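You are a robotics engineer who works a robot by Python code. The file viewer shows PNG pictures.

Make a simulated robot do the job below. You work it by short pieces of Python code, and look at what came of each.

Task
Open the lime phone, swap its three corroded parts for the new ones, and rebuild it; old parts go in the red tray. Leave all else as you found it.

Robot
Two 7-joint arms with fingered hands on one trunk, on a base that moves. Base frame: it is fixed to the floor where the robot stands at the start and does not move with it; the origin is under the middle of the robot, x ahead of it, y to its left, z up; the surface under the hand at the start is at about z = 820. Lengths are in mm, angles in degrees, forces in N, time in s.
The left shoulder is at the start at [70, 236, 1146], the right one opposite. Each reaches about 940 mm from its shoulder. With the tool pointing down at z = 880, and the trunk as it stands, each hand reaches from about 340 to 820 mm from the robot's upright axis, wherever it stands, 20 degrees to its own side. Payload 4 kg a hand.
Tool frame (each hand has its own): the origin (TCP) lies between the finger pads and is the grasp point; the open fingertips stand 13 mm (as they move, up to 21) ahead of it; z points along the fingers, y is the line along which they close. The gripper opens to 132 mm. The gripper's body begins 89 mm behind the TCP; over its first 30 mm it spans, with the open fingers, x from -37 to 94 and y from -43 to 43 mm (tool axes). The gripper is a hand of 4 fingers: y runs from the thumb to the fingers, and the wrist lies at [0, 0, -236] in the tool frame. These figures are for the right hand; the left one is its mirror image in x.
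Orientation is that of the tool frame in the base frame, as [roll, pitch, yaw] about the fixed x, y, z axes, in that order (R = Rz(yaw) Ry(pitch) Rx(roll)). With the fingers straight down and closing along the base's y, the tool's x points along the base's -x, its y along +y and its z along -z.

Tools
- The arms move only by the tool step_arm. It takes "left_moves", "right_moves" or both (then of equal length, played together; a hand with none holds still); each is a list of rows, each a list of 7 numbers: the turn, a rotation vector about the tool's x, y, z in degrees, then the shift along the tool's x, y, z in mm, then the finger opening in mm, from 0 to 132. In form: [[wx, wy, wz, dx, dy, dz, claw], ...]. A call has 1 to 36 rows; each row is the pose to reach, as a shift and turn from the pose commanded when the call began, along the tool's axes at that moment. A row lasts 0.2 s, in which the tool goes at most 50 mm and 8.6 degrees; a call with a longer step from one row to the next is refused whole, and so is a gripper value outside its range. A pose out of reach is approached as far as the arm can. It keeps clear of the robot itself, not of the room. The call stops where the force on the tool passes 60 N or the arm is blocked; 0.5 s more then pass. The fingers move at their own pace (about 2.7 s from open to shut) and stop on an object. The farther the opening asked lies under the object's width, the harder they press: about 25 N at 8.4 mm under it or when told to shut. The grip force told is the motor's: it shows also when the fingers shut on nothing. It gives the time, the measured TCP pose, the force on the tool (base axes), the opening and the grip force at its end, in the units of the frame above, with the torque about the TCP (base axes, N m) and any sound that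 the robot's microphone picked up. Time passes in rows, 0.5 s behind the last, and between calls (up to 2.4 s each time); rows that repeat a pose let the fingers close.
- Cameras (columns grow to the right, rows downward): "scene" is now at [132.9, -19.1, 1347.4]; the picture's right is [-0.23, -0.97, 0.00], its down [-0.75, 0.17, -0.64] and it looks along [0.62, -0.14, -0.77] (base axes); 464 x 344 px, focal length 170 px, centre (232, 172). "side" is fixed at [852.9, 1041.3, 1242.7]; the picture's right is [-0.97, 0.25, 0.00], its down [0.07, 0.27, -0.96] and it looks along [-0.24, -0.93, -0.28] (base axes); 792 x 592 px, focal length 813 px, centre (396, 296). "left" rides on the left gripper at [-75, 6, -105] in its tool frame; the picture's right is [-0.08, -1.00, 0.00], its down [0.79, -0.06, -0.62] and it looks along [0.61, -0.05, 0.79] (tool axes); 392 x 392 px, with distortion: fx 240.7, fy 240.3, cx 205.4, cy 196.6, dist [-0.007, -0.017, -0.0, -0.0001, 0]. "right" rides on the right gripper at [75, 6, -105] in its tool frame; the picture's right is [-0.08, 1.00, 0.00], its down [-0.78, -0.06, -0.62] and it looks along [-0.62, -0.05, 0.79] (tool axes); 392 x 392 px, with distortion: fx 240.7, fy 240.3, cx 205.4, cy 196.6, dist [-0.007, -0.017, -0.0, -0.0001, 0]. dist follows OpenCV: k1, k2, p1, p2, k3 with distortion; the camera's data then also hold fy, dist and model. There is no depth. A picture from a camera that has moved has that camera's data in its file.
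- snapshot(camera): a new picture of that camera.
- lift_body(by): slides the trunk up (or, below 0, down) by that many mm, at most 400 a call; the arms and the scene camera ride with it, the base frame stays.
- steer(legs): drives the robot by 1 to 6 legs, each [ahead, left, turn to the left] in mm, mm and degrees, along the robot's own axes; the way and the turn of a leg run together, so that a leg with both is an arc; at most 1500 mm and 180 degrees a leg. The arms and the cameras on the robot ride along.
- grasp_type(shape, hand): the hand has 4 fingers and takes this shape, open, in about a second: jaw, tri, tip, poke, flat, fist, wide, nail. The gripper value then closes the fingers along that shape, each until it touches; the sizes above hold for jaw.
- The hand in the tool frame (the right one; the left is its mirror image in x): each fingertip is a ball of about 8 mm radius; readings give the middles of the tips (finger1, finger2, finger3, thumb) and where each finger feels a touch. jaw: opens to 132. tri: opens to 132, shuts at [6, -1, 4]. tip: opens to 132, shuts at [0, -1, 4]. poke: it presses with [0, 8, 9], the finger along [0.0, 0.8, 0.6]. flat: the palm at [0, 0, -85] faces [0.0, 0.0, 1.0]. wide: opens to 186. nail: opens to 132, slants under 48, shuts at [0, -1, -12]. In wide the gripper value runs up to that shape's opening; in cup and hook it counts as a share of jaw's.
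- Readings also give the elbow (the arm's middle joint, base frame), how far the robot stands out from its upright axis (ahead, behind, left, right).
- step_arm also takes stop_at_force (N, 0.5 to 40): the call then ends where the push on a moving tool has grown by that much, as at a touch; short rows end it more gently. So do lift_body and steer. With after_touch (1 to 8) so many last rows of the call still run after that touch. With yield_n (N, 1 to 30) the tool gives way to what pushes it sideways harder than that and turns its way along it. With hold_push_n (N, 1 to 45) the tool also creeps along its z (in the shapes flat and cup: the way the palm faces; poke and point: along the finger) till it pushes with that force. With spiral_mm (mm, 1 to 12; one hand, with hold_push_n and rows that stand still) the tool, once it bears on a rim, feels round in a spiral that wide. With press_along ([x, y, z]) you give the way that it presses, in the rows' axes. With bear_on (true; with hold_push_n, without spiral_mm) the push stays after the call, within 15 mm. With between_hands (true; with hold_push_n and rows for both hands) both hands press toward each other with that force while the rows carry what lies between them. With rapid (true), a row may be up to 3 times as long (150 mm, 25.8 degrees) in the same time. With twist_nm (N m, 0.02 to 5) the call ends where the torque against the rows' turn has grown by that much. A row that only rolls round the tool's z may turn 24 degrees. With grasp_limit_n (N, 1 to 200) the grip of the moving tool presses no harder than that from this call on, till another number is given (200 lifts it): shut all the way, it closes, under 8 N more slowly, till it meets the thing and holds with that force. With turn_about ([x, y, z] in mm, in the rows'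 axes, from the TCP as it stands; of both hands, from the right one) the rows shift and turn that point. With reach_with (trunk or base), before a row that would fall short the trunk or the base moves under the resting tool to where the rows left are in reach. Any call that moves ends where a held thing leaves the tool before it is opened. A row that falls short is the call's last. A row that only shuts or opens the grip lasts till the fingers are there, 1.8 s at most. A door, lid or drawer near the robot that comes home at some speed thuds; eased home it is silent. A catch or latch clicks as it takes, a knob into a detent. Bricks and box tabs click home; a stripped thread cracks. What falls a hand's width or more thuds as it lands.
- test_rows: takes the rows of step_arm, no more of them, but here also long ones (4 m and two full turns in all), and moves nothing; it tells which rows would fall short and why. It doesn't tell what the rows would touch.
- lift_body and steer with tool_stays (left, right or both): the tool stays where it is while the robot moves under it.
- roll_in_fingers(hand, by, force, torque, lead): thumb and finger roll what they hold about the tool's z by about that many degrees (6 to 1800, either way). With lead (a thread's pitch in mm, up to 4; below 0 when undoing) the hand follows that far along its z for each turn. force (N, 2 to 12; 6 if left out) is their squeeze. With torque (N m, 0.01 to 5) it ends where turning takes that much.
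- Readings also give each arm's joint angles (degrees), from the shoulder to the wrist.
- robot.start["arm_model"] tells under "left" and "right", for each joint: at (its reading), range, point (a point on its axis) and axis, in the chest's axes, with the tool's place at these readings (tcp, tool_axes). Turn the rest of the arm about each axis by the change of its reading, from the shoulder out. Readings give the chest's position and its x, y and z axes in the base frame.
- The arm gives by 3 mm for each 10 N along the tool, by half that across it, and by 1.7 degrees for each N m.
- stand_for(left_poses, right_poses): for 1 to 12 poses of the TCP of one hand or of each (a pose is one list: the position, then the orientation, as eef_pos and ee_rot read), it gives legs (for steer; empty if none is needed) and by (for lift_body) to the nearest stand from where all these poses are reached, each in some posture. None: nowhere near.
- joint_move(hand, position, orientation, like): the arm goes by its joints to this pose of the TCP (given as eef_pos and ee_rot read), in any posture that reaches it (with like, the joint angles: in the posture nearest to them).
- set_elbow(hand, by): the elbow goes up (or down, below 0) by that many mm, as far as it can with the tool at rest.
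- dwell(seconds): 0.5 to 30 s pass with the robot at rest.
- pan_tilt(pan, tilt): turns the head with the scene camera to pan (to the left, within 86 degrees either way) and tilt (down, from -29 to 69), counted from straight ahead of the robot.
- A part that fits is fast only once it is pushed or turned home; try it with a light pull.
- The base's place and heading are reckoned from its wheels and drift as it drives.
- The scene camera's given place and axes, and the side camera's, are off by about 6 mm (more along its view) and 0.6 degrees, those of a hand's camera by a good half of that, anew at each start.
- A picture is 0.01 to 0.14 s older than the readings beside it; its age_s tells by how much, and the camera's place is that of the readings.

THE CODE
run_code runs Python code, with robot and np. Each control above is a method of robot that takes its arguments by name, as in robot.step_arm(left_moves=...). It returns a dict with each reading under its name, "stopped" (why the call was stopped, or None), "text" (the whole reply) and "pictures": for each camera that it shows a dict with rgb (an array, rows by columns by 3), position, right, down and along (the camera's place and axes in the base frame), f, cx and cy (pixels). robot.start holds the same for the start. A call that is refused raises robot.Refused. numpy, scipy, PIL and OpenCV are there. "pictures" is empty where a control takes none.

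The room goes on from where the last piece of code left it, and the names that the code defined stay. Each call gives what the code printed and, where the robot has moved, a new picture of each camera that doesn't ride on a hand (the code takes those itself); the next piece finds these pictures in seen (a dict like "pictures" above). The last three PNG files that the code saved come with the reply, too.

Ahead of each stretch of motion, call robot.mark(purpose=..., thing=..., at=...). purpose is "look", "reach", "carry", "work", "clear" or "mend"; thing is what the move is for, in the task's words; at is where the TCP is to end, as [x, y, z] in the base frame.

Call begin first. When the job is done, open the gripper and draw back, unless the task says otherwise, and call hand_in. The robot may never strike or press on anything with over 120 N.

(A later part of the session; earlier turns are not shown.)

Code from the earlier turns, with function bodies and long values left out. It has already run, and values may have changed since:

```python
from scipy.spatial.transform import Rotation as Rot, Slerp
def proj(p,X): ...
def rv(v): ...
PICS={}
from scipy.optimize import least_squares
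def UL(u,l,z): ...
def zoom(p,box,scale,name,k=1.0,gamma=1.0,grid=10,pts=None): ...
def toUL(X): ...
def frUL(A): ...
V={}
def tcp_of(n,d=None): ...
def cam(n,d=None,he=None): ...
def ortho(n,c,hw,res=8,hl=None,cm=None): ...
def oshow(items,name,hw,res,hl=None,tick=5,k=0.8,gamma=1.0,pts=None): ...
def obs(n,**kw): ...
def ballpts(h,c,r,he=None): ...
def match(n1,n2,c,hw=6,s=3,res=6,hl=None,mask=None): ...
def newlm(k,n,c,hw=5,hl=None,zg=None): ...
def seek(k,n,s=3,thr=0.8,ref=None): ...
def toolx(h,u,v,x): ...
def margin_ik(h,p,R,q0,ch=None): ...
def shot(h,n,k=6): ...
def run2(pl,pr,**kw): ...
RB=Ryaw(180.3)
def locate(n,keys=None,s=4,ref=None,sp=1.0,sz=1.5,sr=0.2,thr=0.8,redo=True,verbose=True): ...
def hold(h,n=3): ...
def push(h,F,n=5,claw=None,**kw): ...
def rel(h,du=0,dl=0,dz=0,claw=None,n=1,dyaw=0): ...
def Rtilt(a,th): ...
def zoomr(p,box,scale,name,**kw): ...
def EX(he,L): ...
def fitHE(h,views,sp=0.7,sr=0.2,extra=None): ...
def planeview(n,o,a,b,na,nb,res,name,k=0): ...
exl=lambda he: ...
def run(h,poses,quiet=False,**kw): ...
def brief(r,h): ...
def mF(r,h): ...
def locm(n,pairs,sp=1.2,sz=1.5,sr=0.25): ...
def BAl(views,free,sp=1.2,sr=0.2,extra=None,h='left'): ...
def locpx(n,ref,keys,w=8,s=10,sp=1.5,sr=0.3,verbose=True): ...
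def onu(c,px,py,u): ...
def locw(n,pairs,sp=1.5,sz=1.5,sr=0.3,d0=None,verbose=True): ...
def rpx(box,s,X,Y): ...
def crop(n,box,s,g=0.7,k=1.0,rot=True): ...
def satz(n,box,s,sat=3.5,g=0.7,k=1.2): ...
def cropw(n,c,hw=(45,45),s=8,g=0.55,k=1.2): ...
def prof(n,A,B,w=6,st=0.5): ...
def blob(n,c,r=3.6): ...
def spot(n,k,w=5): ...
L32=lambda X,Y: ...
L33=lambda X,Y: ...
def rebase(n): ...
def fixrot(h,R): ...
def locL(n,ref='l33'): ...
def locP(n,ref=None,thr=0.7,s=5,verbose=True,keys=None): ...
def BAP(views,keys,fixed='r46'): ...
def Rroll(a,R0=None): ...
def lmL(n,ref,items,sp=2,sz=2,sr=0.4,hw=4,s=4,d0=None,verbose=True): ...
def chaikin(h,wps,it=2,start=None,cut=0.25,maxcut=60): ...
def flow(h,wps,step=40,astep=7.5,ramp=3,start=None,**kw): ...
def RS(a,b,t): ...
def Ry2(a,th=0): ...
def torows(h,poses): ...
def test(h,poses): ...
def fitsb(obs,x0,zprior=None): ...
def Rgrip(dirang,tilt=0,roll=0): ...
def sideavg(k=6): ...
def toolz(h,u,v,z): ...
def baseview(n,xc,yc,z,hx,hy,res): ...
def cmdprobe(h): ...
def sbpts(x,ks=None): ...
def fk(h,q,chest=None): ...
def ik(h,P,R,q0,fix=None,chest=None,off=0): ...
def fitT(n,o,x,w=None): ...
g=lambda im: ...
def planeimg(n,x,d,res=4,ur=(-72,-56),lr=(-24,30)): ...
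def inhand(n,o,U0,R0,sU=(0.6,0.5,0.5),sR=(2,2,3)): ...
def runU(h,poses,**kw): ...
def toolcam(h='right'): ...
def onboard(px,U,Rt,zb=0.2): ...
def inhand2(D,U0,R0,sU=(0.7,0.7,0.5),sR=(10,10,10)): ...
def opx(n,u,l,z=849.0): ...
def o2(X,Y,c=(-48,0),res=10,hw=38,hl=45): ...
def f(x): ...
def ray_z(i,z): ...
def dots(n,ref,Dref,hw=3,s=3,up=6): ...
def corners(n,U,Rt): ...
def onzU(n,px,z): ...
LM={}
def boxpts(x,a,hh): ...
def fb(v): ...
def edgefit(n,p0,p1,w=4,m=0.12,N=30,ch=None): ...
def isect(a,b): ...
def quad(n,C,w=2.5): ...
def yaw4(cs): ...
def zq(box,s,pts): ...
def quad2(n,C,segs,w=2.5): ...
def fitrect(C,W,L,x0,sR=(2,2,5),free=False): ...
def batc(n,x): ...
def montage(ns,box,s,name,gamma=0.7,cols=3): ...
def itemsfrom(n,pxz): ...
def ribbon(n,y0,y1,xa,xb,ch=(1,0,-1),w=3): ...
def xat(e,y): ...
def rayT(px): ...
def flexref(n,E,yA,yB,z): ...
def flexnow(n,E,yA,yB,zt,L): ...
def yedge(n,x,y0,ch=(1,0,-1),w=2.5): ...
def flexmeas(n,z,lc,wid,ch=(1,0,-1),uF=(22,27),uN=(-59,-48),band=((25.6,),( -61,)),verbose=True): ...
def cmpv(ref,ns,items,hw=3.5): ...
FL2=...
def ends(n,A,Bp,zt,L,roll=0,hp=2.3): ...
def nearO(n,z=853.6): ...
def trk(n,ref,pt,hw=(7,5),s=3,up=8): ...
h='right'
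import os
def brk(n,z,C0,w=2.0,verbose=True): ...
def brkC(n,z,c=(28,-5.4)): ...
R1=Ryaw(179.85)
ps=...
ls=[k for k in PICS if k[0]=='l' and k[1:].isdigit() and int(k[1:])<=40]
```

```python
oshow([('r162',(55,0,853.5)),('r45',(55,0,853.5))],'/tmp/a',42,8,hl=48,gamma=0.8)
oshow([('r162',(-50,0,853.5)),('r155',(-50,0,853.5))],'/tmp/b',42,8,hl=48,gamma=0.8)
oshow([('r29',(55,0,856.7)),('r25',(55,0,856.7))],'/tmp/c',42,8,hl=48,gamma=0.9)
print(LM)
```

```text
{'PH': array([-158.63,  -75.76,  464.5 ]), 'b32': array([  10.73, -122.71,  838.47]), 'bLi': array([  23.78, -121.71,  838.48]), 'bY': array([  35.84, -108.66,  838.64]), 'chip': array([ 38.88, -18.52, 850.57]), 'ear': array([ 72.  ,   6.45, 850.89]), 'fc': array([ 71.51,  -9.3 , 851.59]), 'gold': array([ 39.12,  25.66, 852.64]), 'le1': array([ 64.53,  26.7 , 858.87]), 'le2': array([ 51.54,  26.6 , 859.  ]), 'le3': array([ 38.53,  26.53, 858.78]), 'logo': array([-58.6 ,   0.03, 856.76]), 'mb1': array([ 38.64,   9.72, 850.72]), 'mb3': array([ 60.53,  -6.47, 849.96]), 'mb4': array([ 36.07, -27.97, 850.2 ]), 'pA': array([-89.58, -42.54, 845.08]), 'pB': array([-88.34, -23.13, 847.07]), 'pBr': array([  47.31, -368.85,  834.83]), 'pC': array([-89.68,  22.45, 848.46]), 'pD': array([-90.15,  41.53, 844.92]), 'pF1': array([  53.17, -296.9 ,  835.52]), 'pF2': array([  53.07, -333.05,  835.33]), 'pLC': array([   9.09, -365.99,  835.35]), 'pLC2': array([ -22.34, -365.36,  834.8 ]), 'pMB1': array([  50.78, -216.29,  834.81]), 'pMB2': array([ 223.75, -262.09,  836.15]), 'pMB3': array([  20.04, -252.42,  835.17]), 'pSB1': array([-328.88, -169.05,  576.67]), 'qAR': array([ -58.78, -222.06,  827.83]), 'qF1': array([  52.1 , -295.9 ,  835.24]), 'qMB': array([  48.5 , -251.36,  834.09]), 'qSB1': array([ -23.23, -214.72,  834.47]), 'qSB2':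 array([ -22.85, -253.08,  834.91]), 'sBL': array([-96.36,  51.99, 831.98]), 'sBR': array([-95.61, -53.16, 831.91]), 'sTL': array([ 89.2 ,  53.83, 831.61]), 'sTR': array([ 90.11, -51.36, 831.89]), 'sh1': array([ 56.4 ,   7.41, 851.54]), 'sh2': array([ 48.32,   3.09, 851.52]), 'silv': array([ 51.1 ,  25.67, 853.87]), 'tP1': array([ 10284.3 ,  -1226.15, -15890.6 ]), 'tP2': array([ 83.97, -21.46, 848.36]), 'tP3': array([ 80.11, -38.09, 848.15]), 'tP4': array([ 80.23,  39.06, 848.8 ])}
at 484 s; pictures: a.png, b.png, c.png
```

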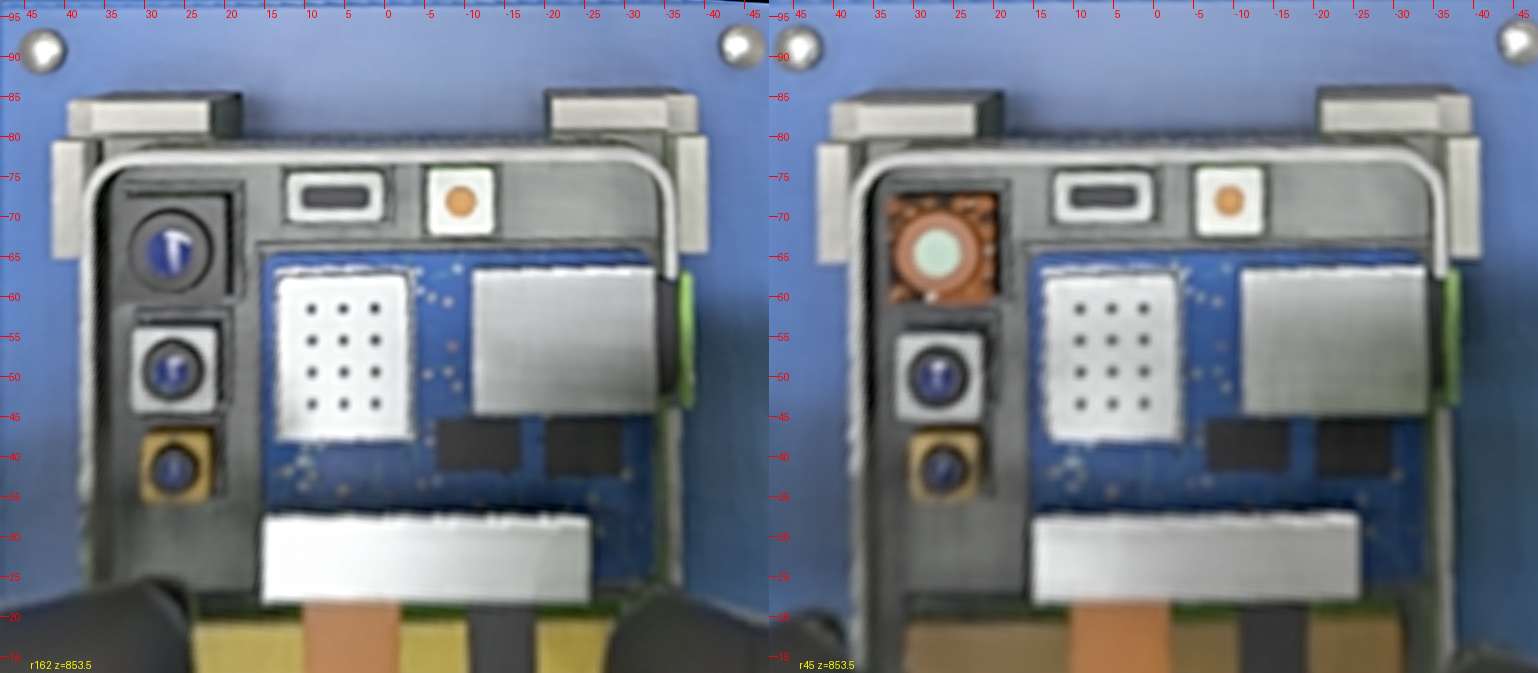

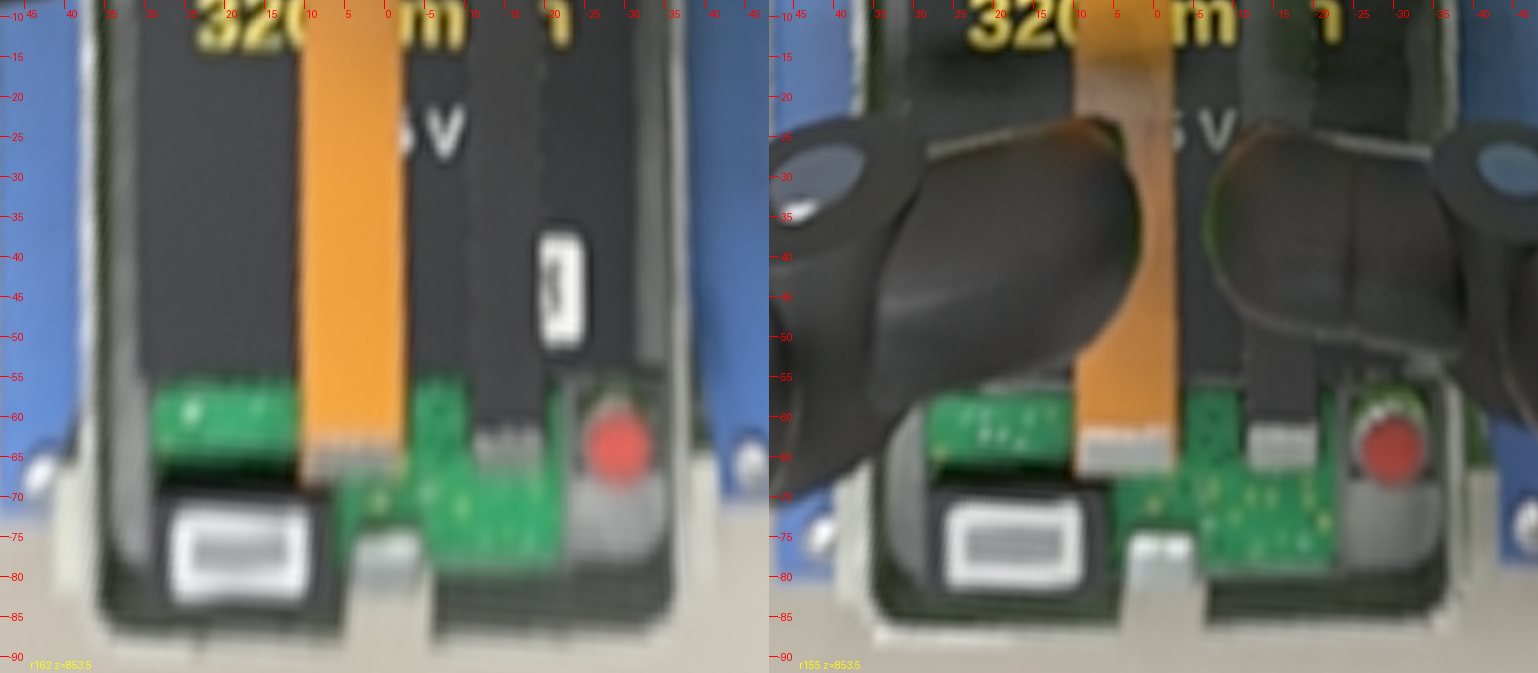

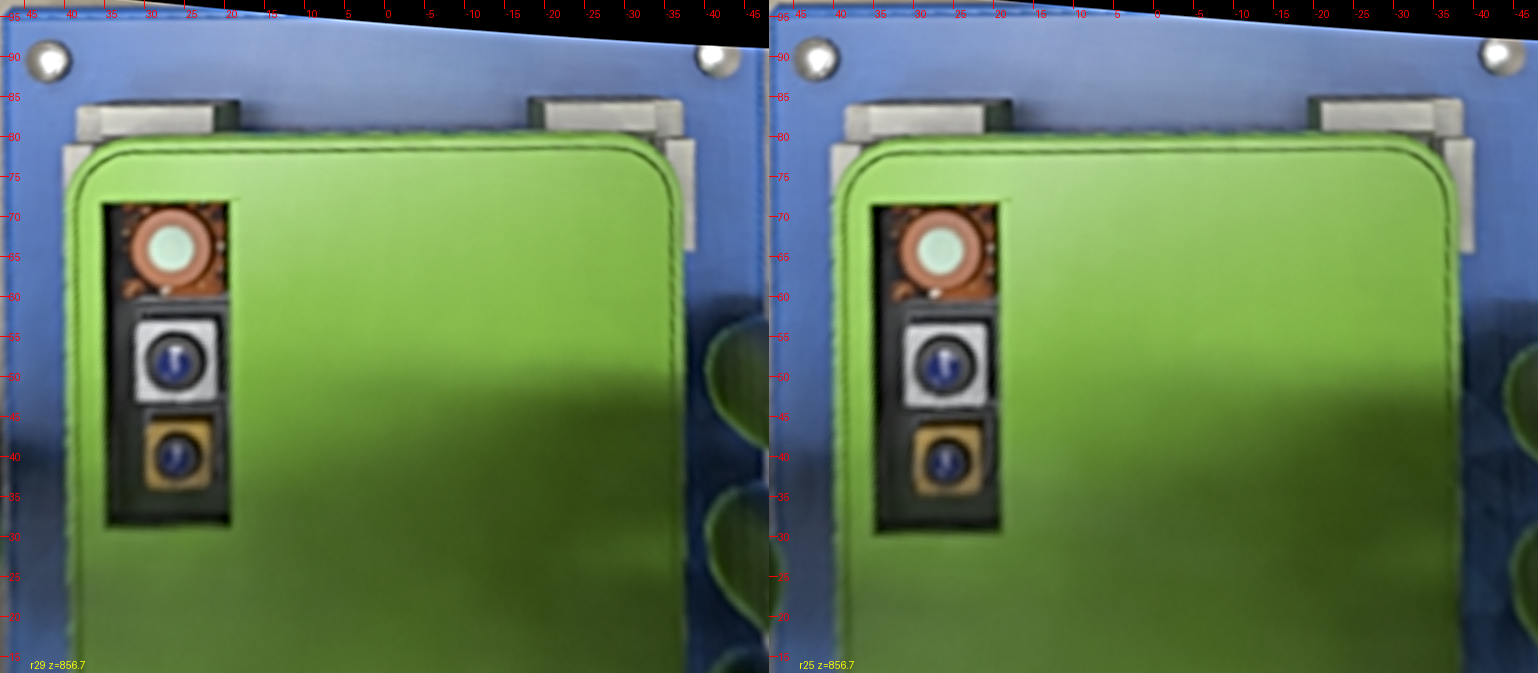

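```python
robot.mark(purpose='reach',thing='lime back cover',at=[float(x) for x in UL(155.5,-197,842.6)])
ps=flow(h,[(UL(34,-16,886),RB,42),(UL(80,-90,894),RB,62),(UL(150,-190,890),RB,96),(UL(155.5,-197,870.8),RB,96)],step=30)
print(len(ps)); print(test(h,ps))
r=run(h,ps+[ps[-1]],grasp_limit_n=7)
print(r['right_fingertips'])
shot(h,'r163')
montage(['r44','r163'],(0,0,392,392),2,'/tmp/a',cols=2); os.remove('/tmp/zz.png')
```

```text
12
every row is in reach
right fingertips at the last pose, as now bent (base frame): [[591.0, -460.0, 883.0], [580.0, -383.0, 883.0], [545.0, -454.0, 884.0], [590.0, -326.0, 885.0]]
right t 488.0 stop None UL [ 157.  -195.6  872.2] cmd [ 155.5 -197.   870.8] rot [180.0, -0.4, -9.5] F [-0.4, -1.3, -0.4] w 93.7 g 0.1
[[22.4, 102.7, -11.0], [-0.1, 55.6, 4.9], [-23.3, 102.2, -11.8], [-0.4, -57.1, 3.4]]
at 488 s; pictures: scene, side, a.png
```

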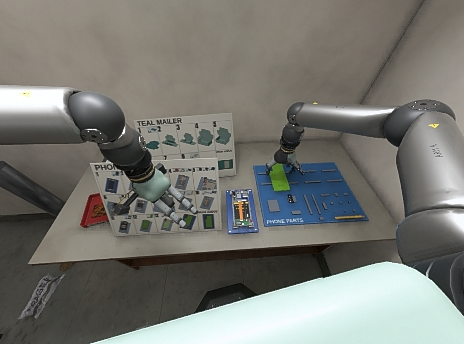

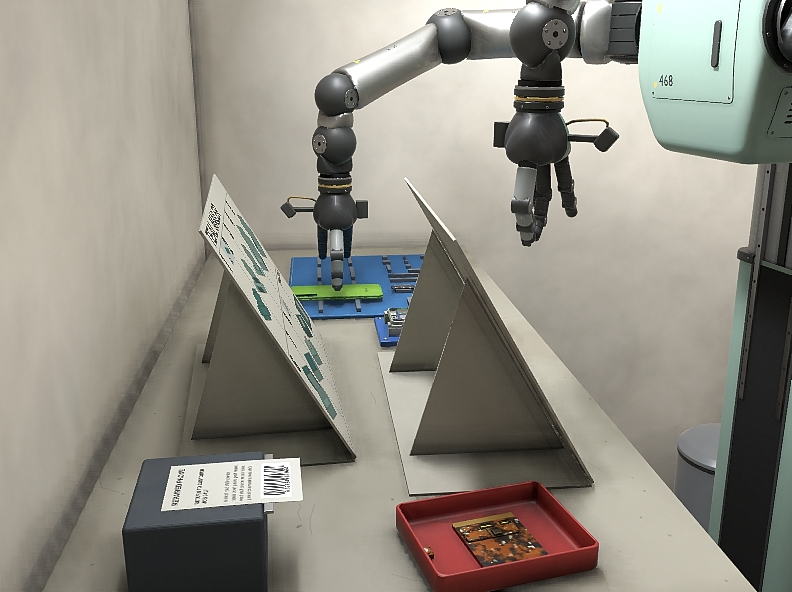

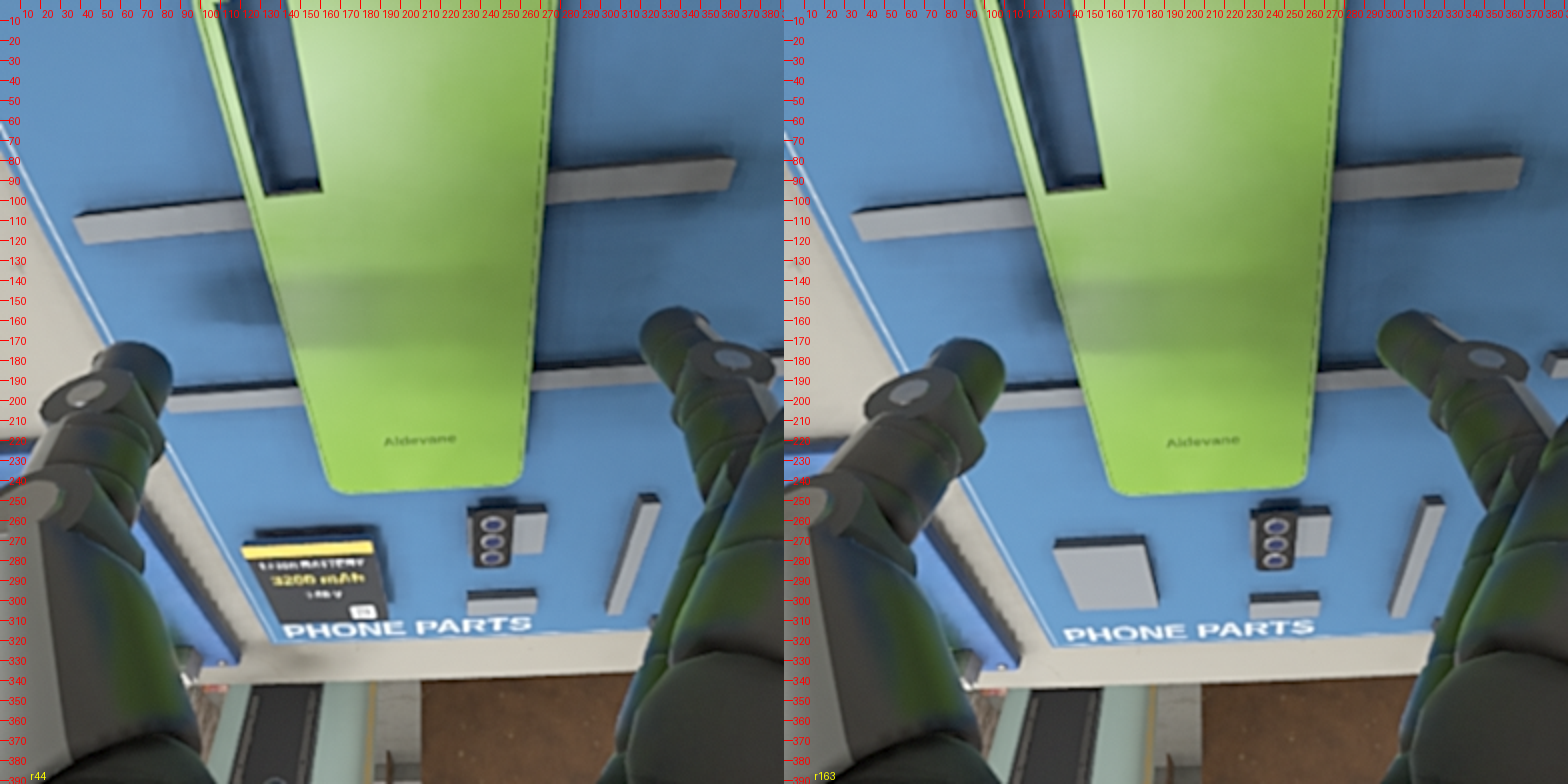

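```python
pxz=[((40,113),835),((366,87),835),((131,97),842.6),((160,95),842.6),((210,221),842.6),((170,244),842.6),((258,240),842.6),((246,270),838.5),((323,253),835),((252,302),835),((150,315),827),((255,312),827),((307,303),835),((190,315),827)]
MBk=itemsfrom('r44',pxz)
print(lmL('r163','r44',MBk,sp=3,sz=2,hw=6,d0=np.r_[frUL(np.array([159,-196,870.4]))-frUL(np.array([155.5,-197,870.8])),0,0,0]))
print(lmL('r43','r44',MBk,sp=3,sz=2,hw=6))
print(lmL('r42','r44',MBk[:2]+MBk[7:],sp=3,sz=2,hw=6))
zoom(seen['side'],(280,240,420,350),8,'/tmp/a',gamma=0.9)
montage(['r39','r41','r43'],(60,60,330,300),3,'/tmp/b',cols=2); os.remove('/tmp/zz.png')
```

```text
r163 UL [ 157.79 -195.83  868.76] cmd [ 155.49 -196.98  870.8 ] drot [-0.27 -0.15  0.32] res [0.1 0.  0.1 0.  0.1 0.1 0.3 0.2 0.1 1.9 0.1 0.  0.1 0.1]
[ 157.79 -195.83  868.76]
r43 UL [ 160.78 -197.44  844.23] cmd [ 158.99 -195.98  842.4 ] drot [-0.41 -0.16 -0.63] res [2.4 0.3 1.1 1.6 1.8 0.  1.4 1.1 1.2]
[ 160.78 -197.44  844.23]
r42 UL [ 158.09 -196.17  863.3 ] cmd [ 158.99 -195.98  864.  ] drot [-0.03  0.07  0.03] res [0.1 0.1 0.1 0.1 1.9 0.1 0.3 0.1 0.2]
[ 158.09 -196.17  863.3 ]
at 488 s; pictures: a.png, b.png
```

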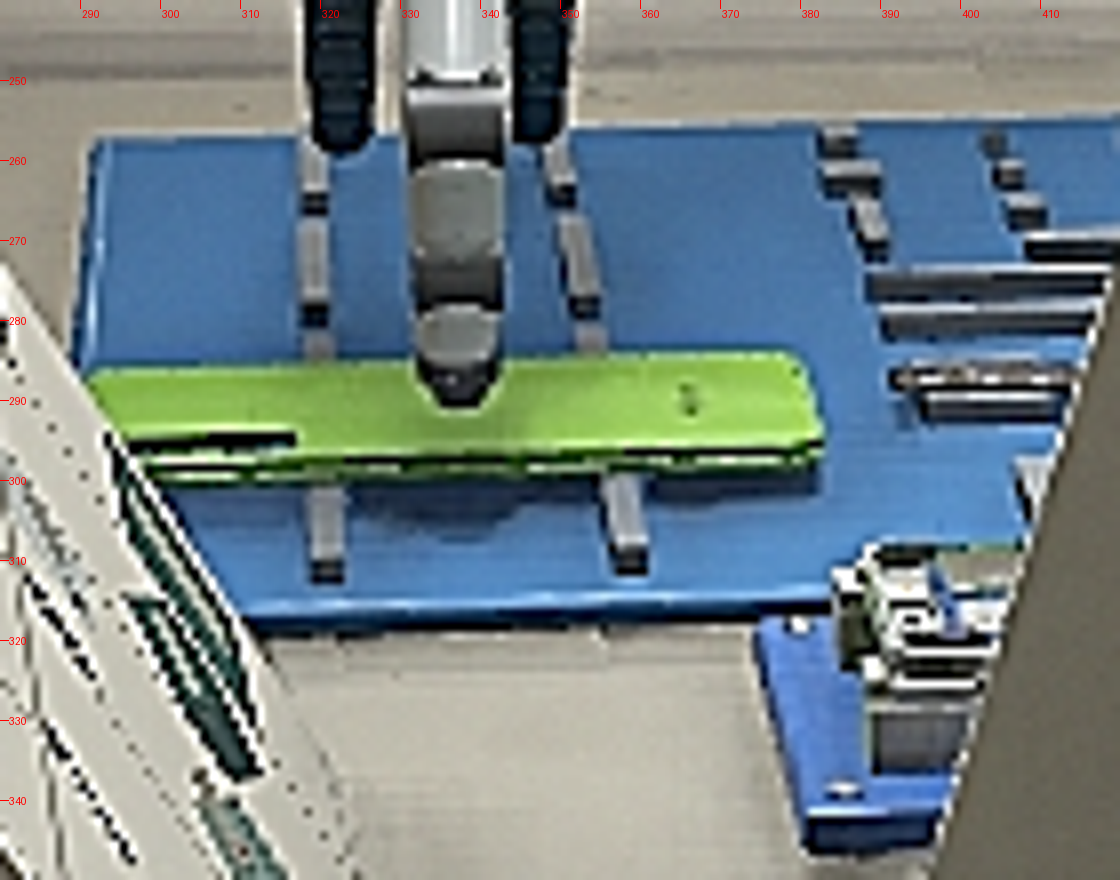

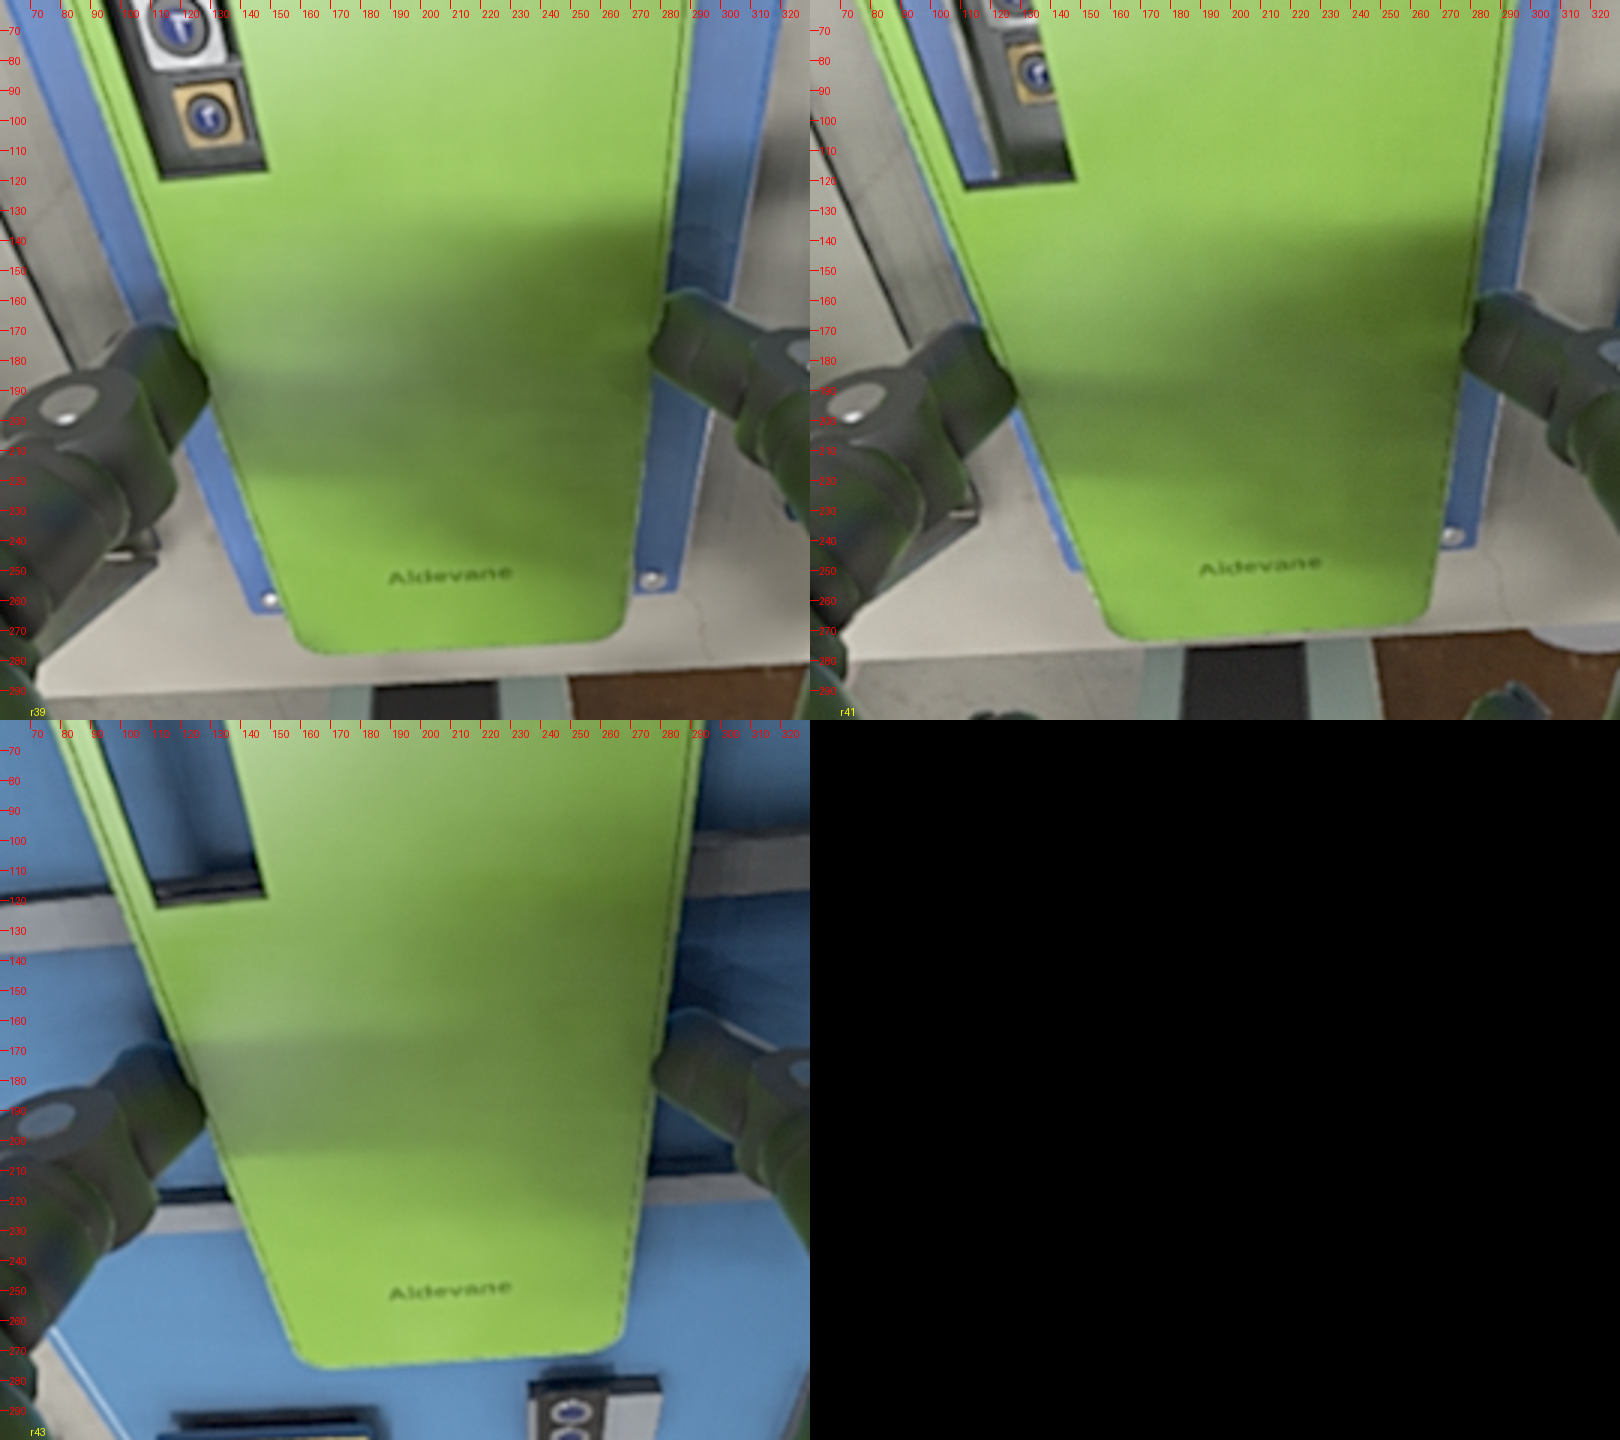

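```python
# back model, coordinates (x along, y left) about centre (-2.6,0.1) yaw 0.5
def bk_P(x,pts):
    R=rv([x[3],x[4],x[5]]); return np.array(x[:3])+(R@np.c_[np.array(pts,float),np.zeros(len(pts))].T).T
BM=dict(hw=38.35,near=-82.5,far=82.5,hn=33.7,hf=74.3,hr=18.6,hl=34.4)
def bk_segs(M,far=False):
    S={'Lf':((62,M['hw']),(26,M['hw'])),'Ln':((-34,M['hw']),(-68,M['hw'])),'Rf':((62,-M['hw']),(26,-M['hw'])),'Rn':((-34,-M['hw']),(-68,-M['hw'])),
       'N':((M['near'],24),(M['near'],-24)),'Hn':((M['hn'],M['hl']-2),(M['hn'],M['hr']+2)),'Hr':((62,M['hr']),(37,M['hr'])),'Hl':((62,M['hl']),(37,M['hl']))}
    if far: S['F']=((M['far'],16),(M['far'],-16)); S['Hf']=((M['hf'],M['hl']-2),(M['hf'],M['hr']+2))
    return S
def bk_edges(n,x,M,far=False,w=3,skip=()):
    c=cam(n); E={}
    for k,s in bk_segs(M,far).items():
        if k in skip: continue
        q=proj(c,frUL(bk_P(x,s)))
        if q.min()<3 or q.max()>388: 
            t=np.linspace(0,1,21)[:,None]; qq=q[0]*(1-t)+q[1]*t; ok=(qq.min(1)>5)&(qq.max(1)<386)
            if ok.sum()<6: continue
            q=qq[ok][[0,-1]]
        E[k]=np.array(edgefit(n,q[0],q[1],w,m=0.0,N=24,ch=(0,1,-1)))
    return E
def bk_res(n,x,M,E):
    c=cam(n); S=bk_segs(M,True); out=[]
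    for k,e in E.items():
        q=proj(c,frUL(bk_P(x,S[k]))); d=q[1]-q[0]; nn=np.array([-d[1],d[0]])/np.linalg.norm(d)
        out+=list((e-q[0])@nn)
    return np.array(out)
def bk_fit(n,x0,M=None,far=False,sig=(5,5,3,1,3,3),skip=(),verbose=True,w=4):
    M=M or BM; x=np.array(x0,float)
    for it in range(3):
        E=bk_edges(n,x,M,far,w if it==0 else 2.2,skip)
        x=least_squares(lambda y:np.r_[bk_res(n,y,M,E)/0.25,(y-x0)/np.array(sig)],x,loss='soft_l1',f_scale=2).x
    if verbose: print(n,'back',x.round(2),'res',dict(zip(E,[tuple(a) for a in bk_res(n,x,M,E).reshape(-1,2).round(1).tolist()])))
    return x,E
for n,far in (('r25',True),('r29',True),('r30',True)):
    x,E=bk_fit(n,[-2.6,0.2,856.7,0,0,0.5],far=far,sig=(3,3,.05,.05,.05,2))
```

```text
r25 back [ -2.42   0.1  857.5    0.02   0.04   0.34] res {'Lf': (1.3, 1.1), 'Ln': (0.6, -0.0), 'Rf': (-0.7, -0.1), 'Rn': (-0.2, 0.1), 'N': (1.1, 0.9), 'Hn': (0.2, 0.3), 'Hr': (-0.1, -0.0), 'Hl': (-0.3, -0.2), 'F': (-0.6, -0.7), 'Hf': (0.3, 0.2)}
r29 back [ -2.32   0.5  856.72   0.02   0.03   0.33] res {'Lf': (1.2, 1.0), 'Ln': (0.6, -0.4), 'Rf': (-0.1, 0.2), 'Rn': (0.2, 0.0), 'N': (0.5, 0.1), 'Hn': (0.0, 0.0), 'Hr': (-0.3, -0.3), 'Hl': (-0.5, -0.5), 'F': (-0.3, -0.5), 'Hf': (0.4, 0.3)}
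r30 back [ -2.32   0.27 856.76   0.02   0.06   0.47] res {'Lf': (1.1, 0.8), 'Ln': (0.5, 0.2), 'Rf': (-0.2, -0.1), 'Rn': (-0.2, -0.1), 'N': (0.7, 0.3), 'Hn': (0.1, 0.2), 'Hr': (-0.0, 0.0), 'Hl': (-0.6, -0.4), 'F': (-0.3, -0.6), 'Hf': (0.3, 0.1)}
at 488 s; pictures: none, as the robot has not moved
```

```python
views=[('r25',[-2.4,0.2,856.7,0,0,0.4],True),('r29',[-2.4,0.4,856.7,0,0,0.4],True),('r30',[-2.4,0.2,856.7,0,0,0.4],True),('r44',[159,-196,842.6,0,0,0],False),('r163',[159,-196,842.6,0,0,0],False)]
X=[];ES=[]
for n,x0,far in views:
    x,E=bk_fit(n,x0,far=far,sig=(3,3,.3,.1,.1,2),verbose=(not far),w=5); X.append(x); ES.append(E)
keys=['hw','far','hn','hf','hr','hl']
def unpack(v):
    M=dict(zip(keys,v[:6])); M['near']=-M['far']; return M,v[6:].reshape(-1,6)
def f(v):
    M,XX=unpack(v); out=[]
    for (n,x0,far),x,E in zip(views,XX,ES):
        out+=list(bk_res(n,x,M,E)/0.25)+list((x-np.array(x0))/np.array([3,3,.4,.2,.2,2]))
    return np.array(out)
s=least_squares(f,np.r_[[BM[k] for k in keys],np.ravel(X)],loss='soft_l1',f_scale=2)
M,XX=unpack(s.x); print({k:round(v,2) for k,v in M.items()}); print(XX.round(2))
for (n,_,_),x,E in zip(views,XX,ES): print(n,dict(zip(E,[tuple(a) for a in bk_res(n,x,M,E).reshape(-1,2).round(1).tolist()])))
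BM=M
# phone-frame check: cameras through the hole and jig screws, relative to r162
cmpv('r162',['r25','r29','r30','r38','r39'],[(38.6,26.3,853.0),(89.26,53.75,831.83),(90.1,-51.39,831.83),(-96.36,51.99,831.98),(-95.61,-53.16,831.91)])
```

```text
r44 back [ 160.72 -196.5   840.51    0.03    0.17    0.4 ] res {'Lf': (0.9, 0.7), 'Ln': (0.1, -0.2), 'Rf': (0.7, 0.2), 'Rn': (0.0, 0.0), 'N': (0.2, 0.1), 'Hn': (-0.0, -0.1), 'Hr': (-0.3, -0.3), 'Hl': (-1.2, -1.1)}
r163 back [ 160.72 -196.48  840.49    0.03    0.18    0.41] res {'Lf': (1.0, 0.7), 'Ln': (0.1, -0.2), 'Rf': (0.6, 0.2), 'Rn': (0.0, 0.0), 'N': (0.2, 0.1), 'Hn': (-0.1, -0.0), 'Hr': (-0.3, -0.3), 'Hl': (-1.2, -1.2)}
{'hw': np.float64(38.34), 'far': np.float64(82.72), 'hn': np.float64(34.09), 'hf': np.float64(74.36), 'hr': np.float64(18.1), 'hl': np.float64(33.54), 'near': np.float64(-82.72)}
[[  -2.28    0.23  858.52   -0.01   -0.13    0.42]
 [  -2.33    0.68  857.13    0.09   -0.2     0.41]
 [  -1.97    0.36  857.65    0.14   -0.14    0.59]
 [ 160.52 -196.36  840.65    0.     -0.03    0.56]
 [ 160.51 -196.34  840.66   -0.01   -0.04    0.57]]
r25 {'Lf': (-0.1, 0.2), 'Ln': (-0.3, -0.4), 'Rf': (-0.2, -0.1), 'Rn': (0.2, 0.3), 'N': (0.2, 0.1), 'Hn': (-0.1, 0.0), 'Hr': (-0.1, 0.1), 'Hl': (0.1, 0.3), 'F': (-0.0, -0.0), 'Hf': (0.1, -0.0)}
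r29 {'Lf': (-0.1, 0.1), 'Ln': (0.1, -0.6), 'Rf': (-0.2, 0.1), 'Rn': (0.2, -0.0), 'N': (0.2, -0.1), 'Hn': (0.1, -0.2), 'Hr': (-0.1, -0.1), 'Hl': (0.2, 0.3), 'F': (0.1, 0.1), 'Hf': (-0.0, -0.1)}
r30 {'Lf': (0.1, 0.0), 'Ln': (0.2, -0.1), 'Rf': (-0.2, -0.1), 'Rn': (-0.1, 0.1), 'N': (0.1, -0.2), 'Hn': (0.0, 0.1), 'Hr': (0.1, 0.0), 'Hl': (-0.2, 0.1), 'F': (-0.0, -0.1), 'Hf': (0.1, -0.0)}
r44 {'Lf': (0.0, 0.2), 'Ln': (0.1, -0.1), 'Rf': (0.2, -0.1), 'Rn': (-0.0, 0.1), 'N': (-0.1, -0.1), 'Hn': (0.0, 0.0), 'Hr': (-0.0, 0.1), 'Hl': (-0.2, -0.1)}
r163 {'Lf': (0.0, 0.2), 'Ln': (0.1, -0.1), 'Rf': (0.2, -0.0), 'Rn': (-0.0, 0.0), 'N': (-0.1, -0.1), 'Hn': (-0.0, 0.1), 'Hr': (-0.0, 0.1), 'Hl': (-0.2, -0.1)}
(38.6, 26.3, 853.0) r25 -0.74 +0.55 (0.97) | r29 -0.11 +0.54 (0.96) | r30 -0.12 +0.45 (0.95) | r38 -0.95 +0.30 (0.92) | r39 +0.22 +0.21 (0.92)
(89.26, 53.75, 831.83) r25 -0.32 +0.12 (0.99) | r29 -0.43 +0.03 (0.99) | r30 -0.34 +0.07 (0.99) | r38 +2.00 +2.00 (0.00) | r39 +2.00 +2.00 (0.00)
(90.1, -51.39, 831.83) r25 -0.46 -0.98 (0.75) | r29 -0.61 -0.10 (0.69) | r30 -0.15 -0.34 (0.98) | r38 +2.00 +2.00 (0.00) | r39 +2.00 +2.00 (0.00)
(-96.36, 51.99, 831.98) r25 +1.13 -1.69 (0.59) | r29 +2.00 -0.95 (0.63) | r30 +1.88 -0.83 (0.81) | r38 +2.00 -1.75 (0.73) | r39 +2.00 -1.87 (0.45)
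(-95.61, -53.16, 831.91) r25 +0.95 -0.17 (0.86) | r29 +2.00 -0.32 (0.86) | r30 +2.00 -0.23 (0.93) | r38 +2.00 -0.03 (0.88) | r39 +2.00 +0.04 (0.54)
at 488 s; pictures: none, as the robot has not moved
```

```python
for n in ('r39','r40','r41','r42','r43'):
    t=toUL(tcp_of(n)[0]); x,E=bk_fit(n,[t[0]+0.5,t[1],t[2]-0.5,0,0,0.4],sig=(5,5,3,2,3,3),w=6,verbose=False)
    print(n,'back-TCP',(x[:3]-t).round(2),'rot',x[3:].round(2),'maxres',np.abs(bk_res(n,x,BM,E)).max().round(1), V[n]['d'][3:].round(2))
print(toUL(tcp_of('r163')[0]))
```

```text
r39 back-TCP [ 1.19  0.   -0.45] rot [ 0.3  -0.47  0.83] maxres 0.3 [0. 0. 0.]
r40 back-TCP [-4.    2.28 -2.79] rot [-8.17 -7.1  -0.74] maxres 2.1 [0. 0. 0.]
r41 back-TCP [ 0.87 -0.13  0.15] rot [ 1.15 -3.93  0.63] maxres 0.5 [0. 0. 0.]
r42 back-TCP [ 0.97 -0.11  0.28] rot [ 1.2  -4.07  0.62] maxres 0.4 [-0.03  0.07  0.03]
r43 back-TCP [ 1.07 -0.17  0.36] rot [ 0.85 -2.83  0.02] maxres 0.3 [-0.41 -0.16 -0.63]
[ 157.79 -195.83  868.76]
at 488 s; pictures: none, as the robot has not moved
```

```python
p=UL(157.2,-197.5,842.9)
ps=flow(h,[(UL(157,-197.4,856),RB,90),(p,RB,86)],step=10,ramp=2)
r=run(h,ps+[ps[-1]])
shot(h,'r164')
print(lmL('r164','r44',MBk,sp=3,sz=2,hw=6,d0=V['r163']['d']))
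t=toUL(tcp_of('r164')[0]); x,E=bk_fit('r164',[t[0]+0.5,t[1],t[2]-0.5,0,0,0.4],sig=(5,5,3,2,3,3),w=6); print('back-TCP',(x[:3]-t).round(2))
print(r['right_fingertips'])
montage(['r43','r164'],(0,0,392,392),2,'/tmp/a',cols=2); os.remove('/tmp/zz.png')
```

```text
right t 489.7 stop None UL [ 157.8 -196.4  843.4] cmd [ 157.2 -197.5  842.9] rot [180.0, -0.4, -9.5] F [-0.1, 0.3, 0.0] w 85.4 g 0.2
r164 UL [ 158.48 -196.35  841.07] cmd [ 157.19 -197.48  842.9 ] drot [-0.46 -0.28  0.3 ] res [0.2 0.  0.1 0.1 1.5 0.2 2.1 0.1 0.4 0.1]
[ 158.48 -196.35  841.07]
r164 back [ 160.3  -196.29  841.02   -0.16   -0.12    0.53] res {'Lf': (0.2, 0.2), 'Ln': (-0.0, -0.0), 'Rf': (0.0, -0.0), 'Rn': (-0.0, -0.0), 'N': (-0.0, 0.0), 'Hn': (0.0, 0.0), 'Hr': (0.0, 0.1), 'Hl': (-0.4, -0.2)}
back-TCP [ 1.82  0.06 -0.05]
[[23.0, 101.4, -9.6], [-0.3, 50.8, 6.5], [-22.8, 101.8, -11.7], [-0.2, -52.6, 4.5]]
at 490 s; pictures: scene, side, a.png
```

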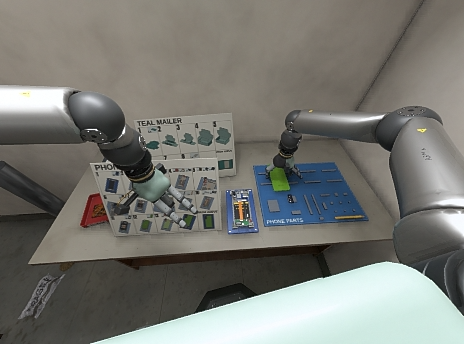

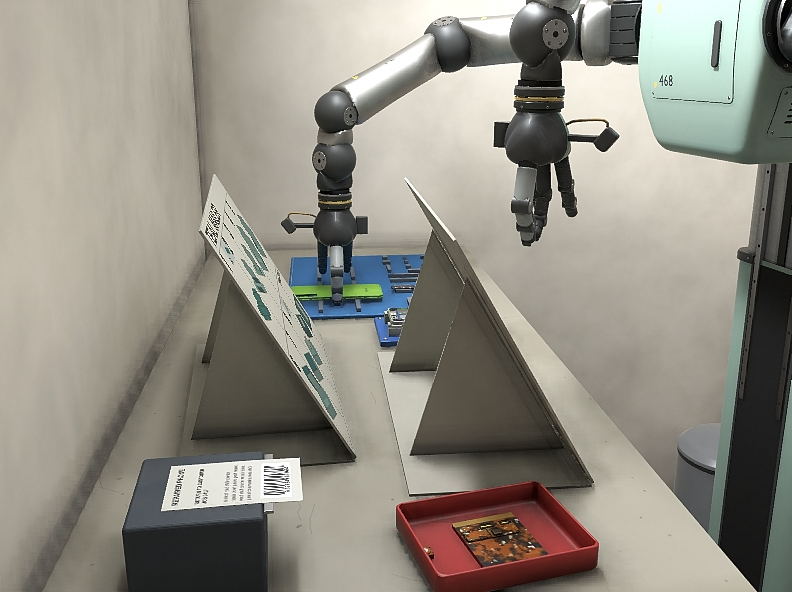

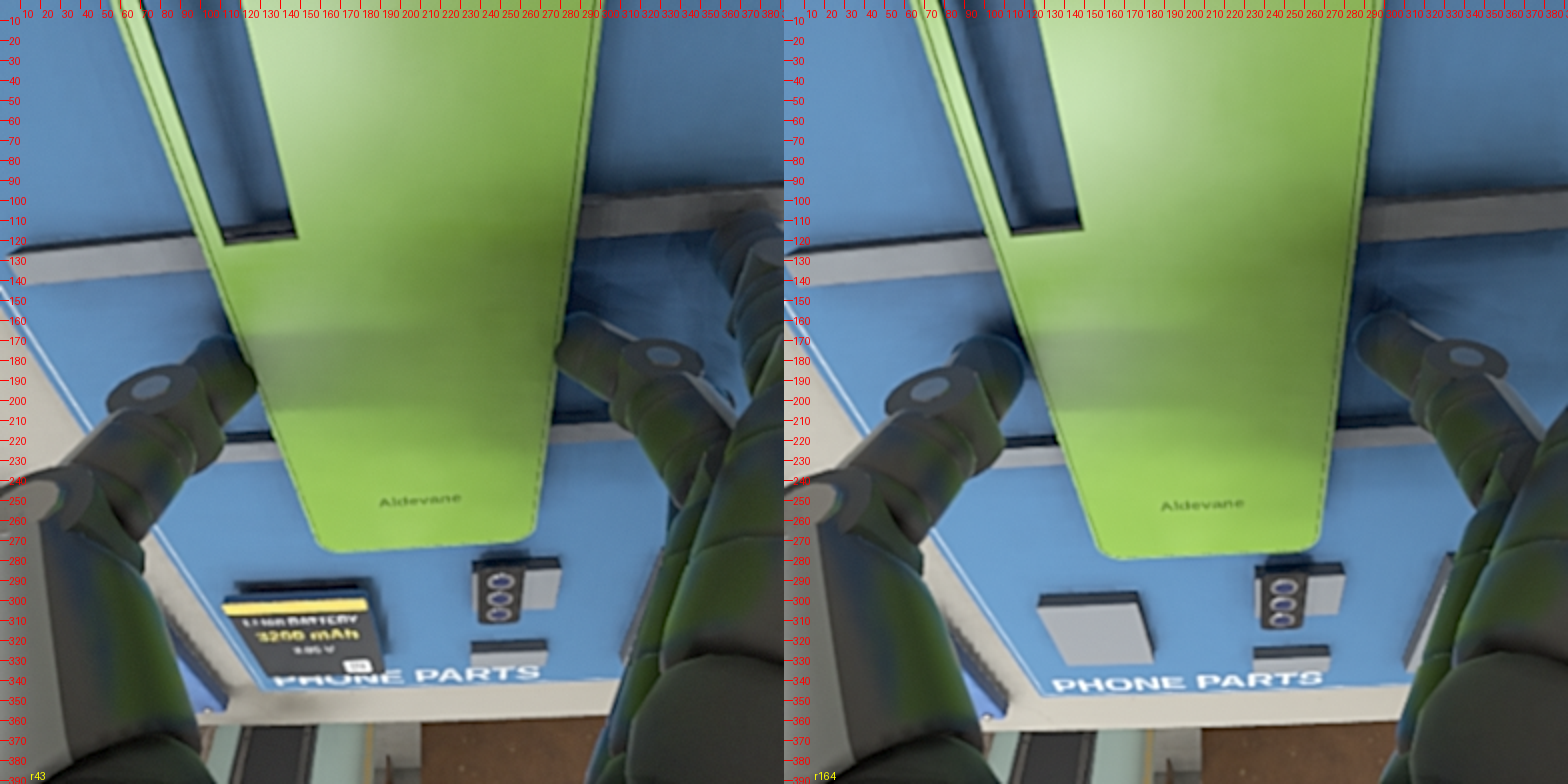

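```python
p=UL(157.9,-197.5,844.2)
r=run(h,[(p,RB,80),(p,RB,72),(p,RB,64),(p,RB,64),(p,RB,64),(p,RB,64)],grasp_limit_n=7)
print(r['right_fingertips'])
shot(h,'r165')
print(lmL('r165','r44',MBk,sp=3,sz=2,hw=6,d0=V['r164']['d']))
t=toUL(tcp_of('r165')[0]); x,E=bk_fit('r165',[t[0]+0.5,t[1],t[2]-0.5,0,0,0.4],sig=(5,5,3,2,3,3),w=6); print('back-TCP',(x[:3]-t).round(2))
montage(['r43','r165'],(0,0,392,392),2,'/tmp/a',cols=2); os.remove('/tmp/zz.png')
```

```text
right t 491.8 stop None UL [ 158.7 -197.1  845. ] cmd [ 157.9 -197.5  844.2] rot [180.0, -0.4, -9.5] F [0.9, 0.3, -1.0] w 72.9 g 6.6
    left_mean force: [-0.04, 0.17, -0.02] | right_mean force: [-0.17, 0.22, -0.1] | right_touch: [-, [-0.7, 39.1, 5.6], -, [-0.2, -39.7, 4.7]]
[[22.8, 83.6, 1.4], [0.3, 43.5, 4.1], [-23.2, 85.9, -0.4], [0.3, -47.4, 3.3]]
r165 UL [ 158.89 -197.16  842.55] cmd [ 157.89 -197.48  844.2 ] drot [-0.31 -0.3   0.03] res [0.2 0.1 0.6 0.4 0.7 0.5 0.5 0.3 0.3 0.1]
[ 158.89 -197.16  842.55]
r165 back [ 160.21 -196.19  840.96   -0.24   -0.11    0.36] res {'Lf': (0.2, 0.3), 'Ln': (-0.0, -0.0), 'Rf': (0.0, -0.0), 'Rn': (-0.0, -0.0), 'N': (-0.1, 0.0), 'Hn': (0.0, 0.0), 'Hr': (-0.0, 0.1), 'Hl': (-0.3, -0.3)}
back-TCP [ 1.32  0.97 -1.58]
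at 492 s; pictures: scene, side, a.png
```

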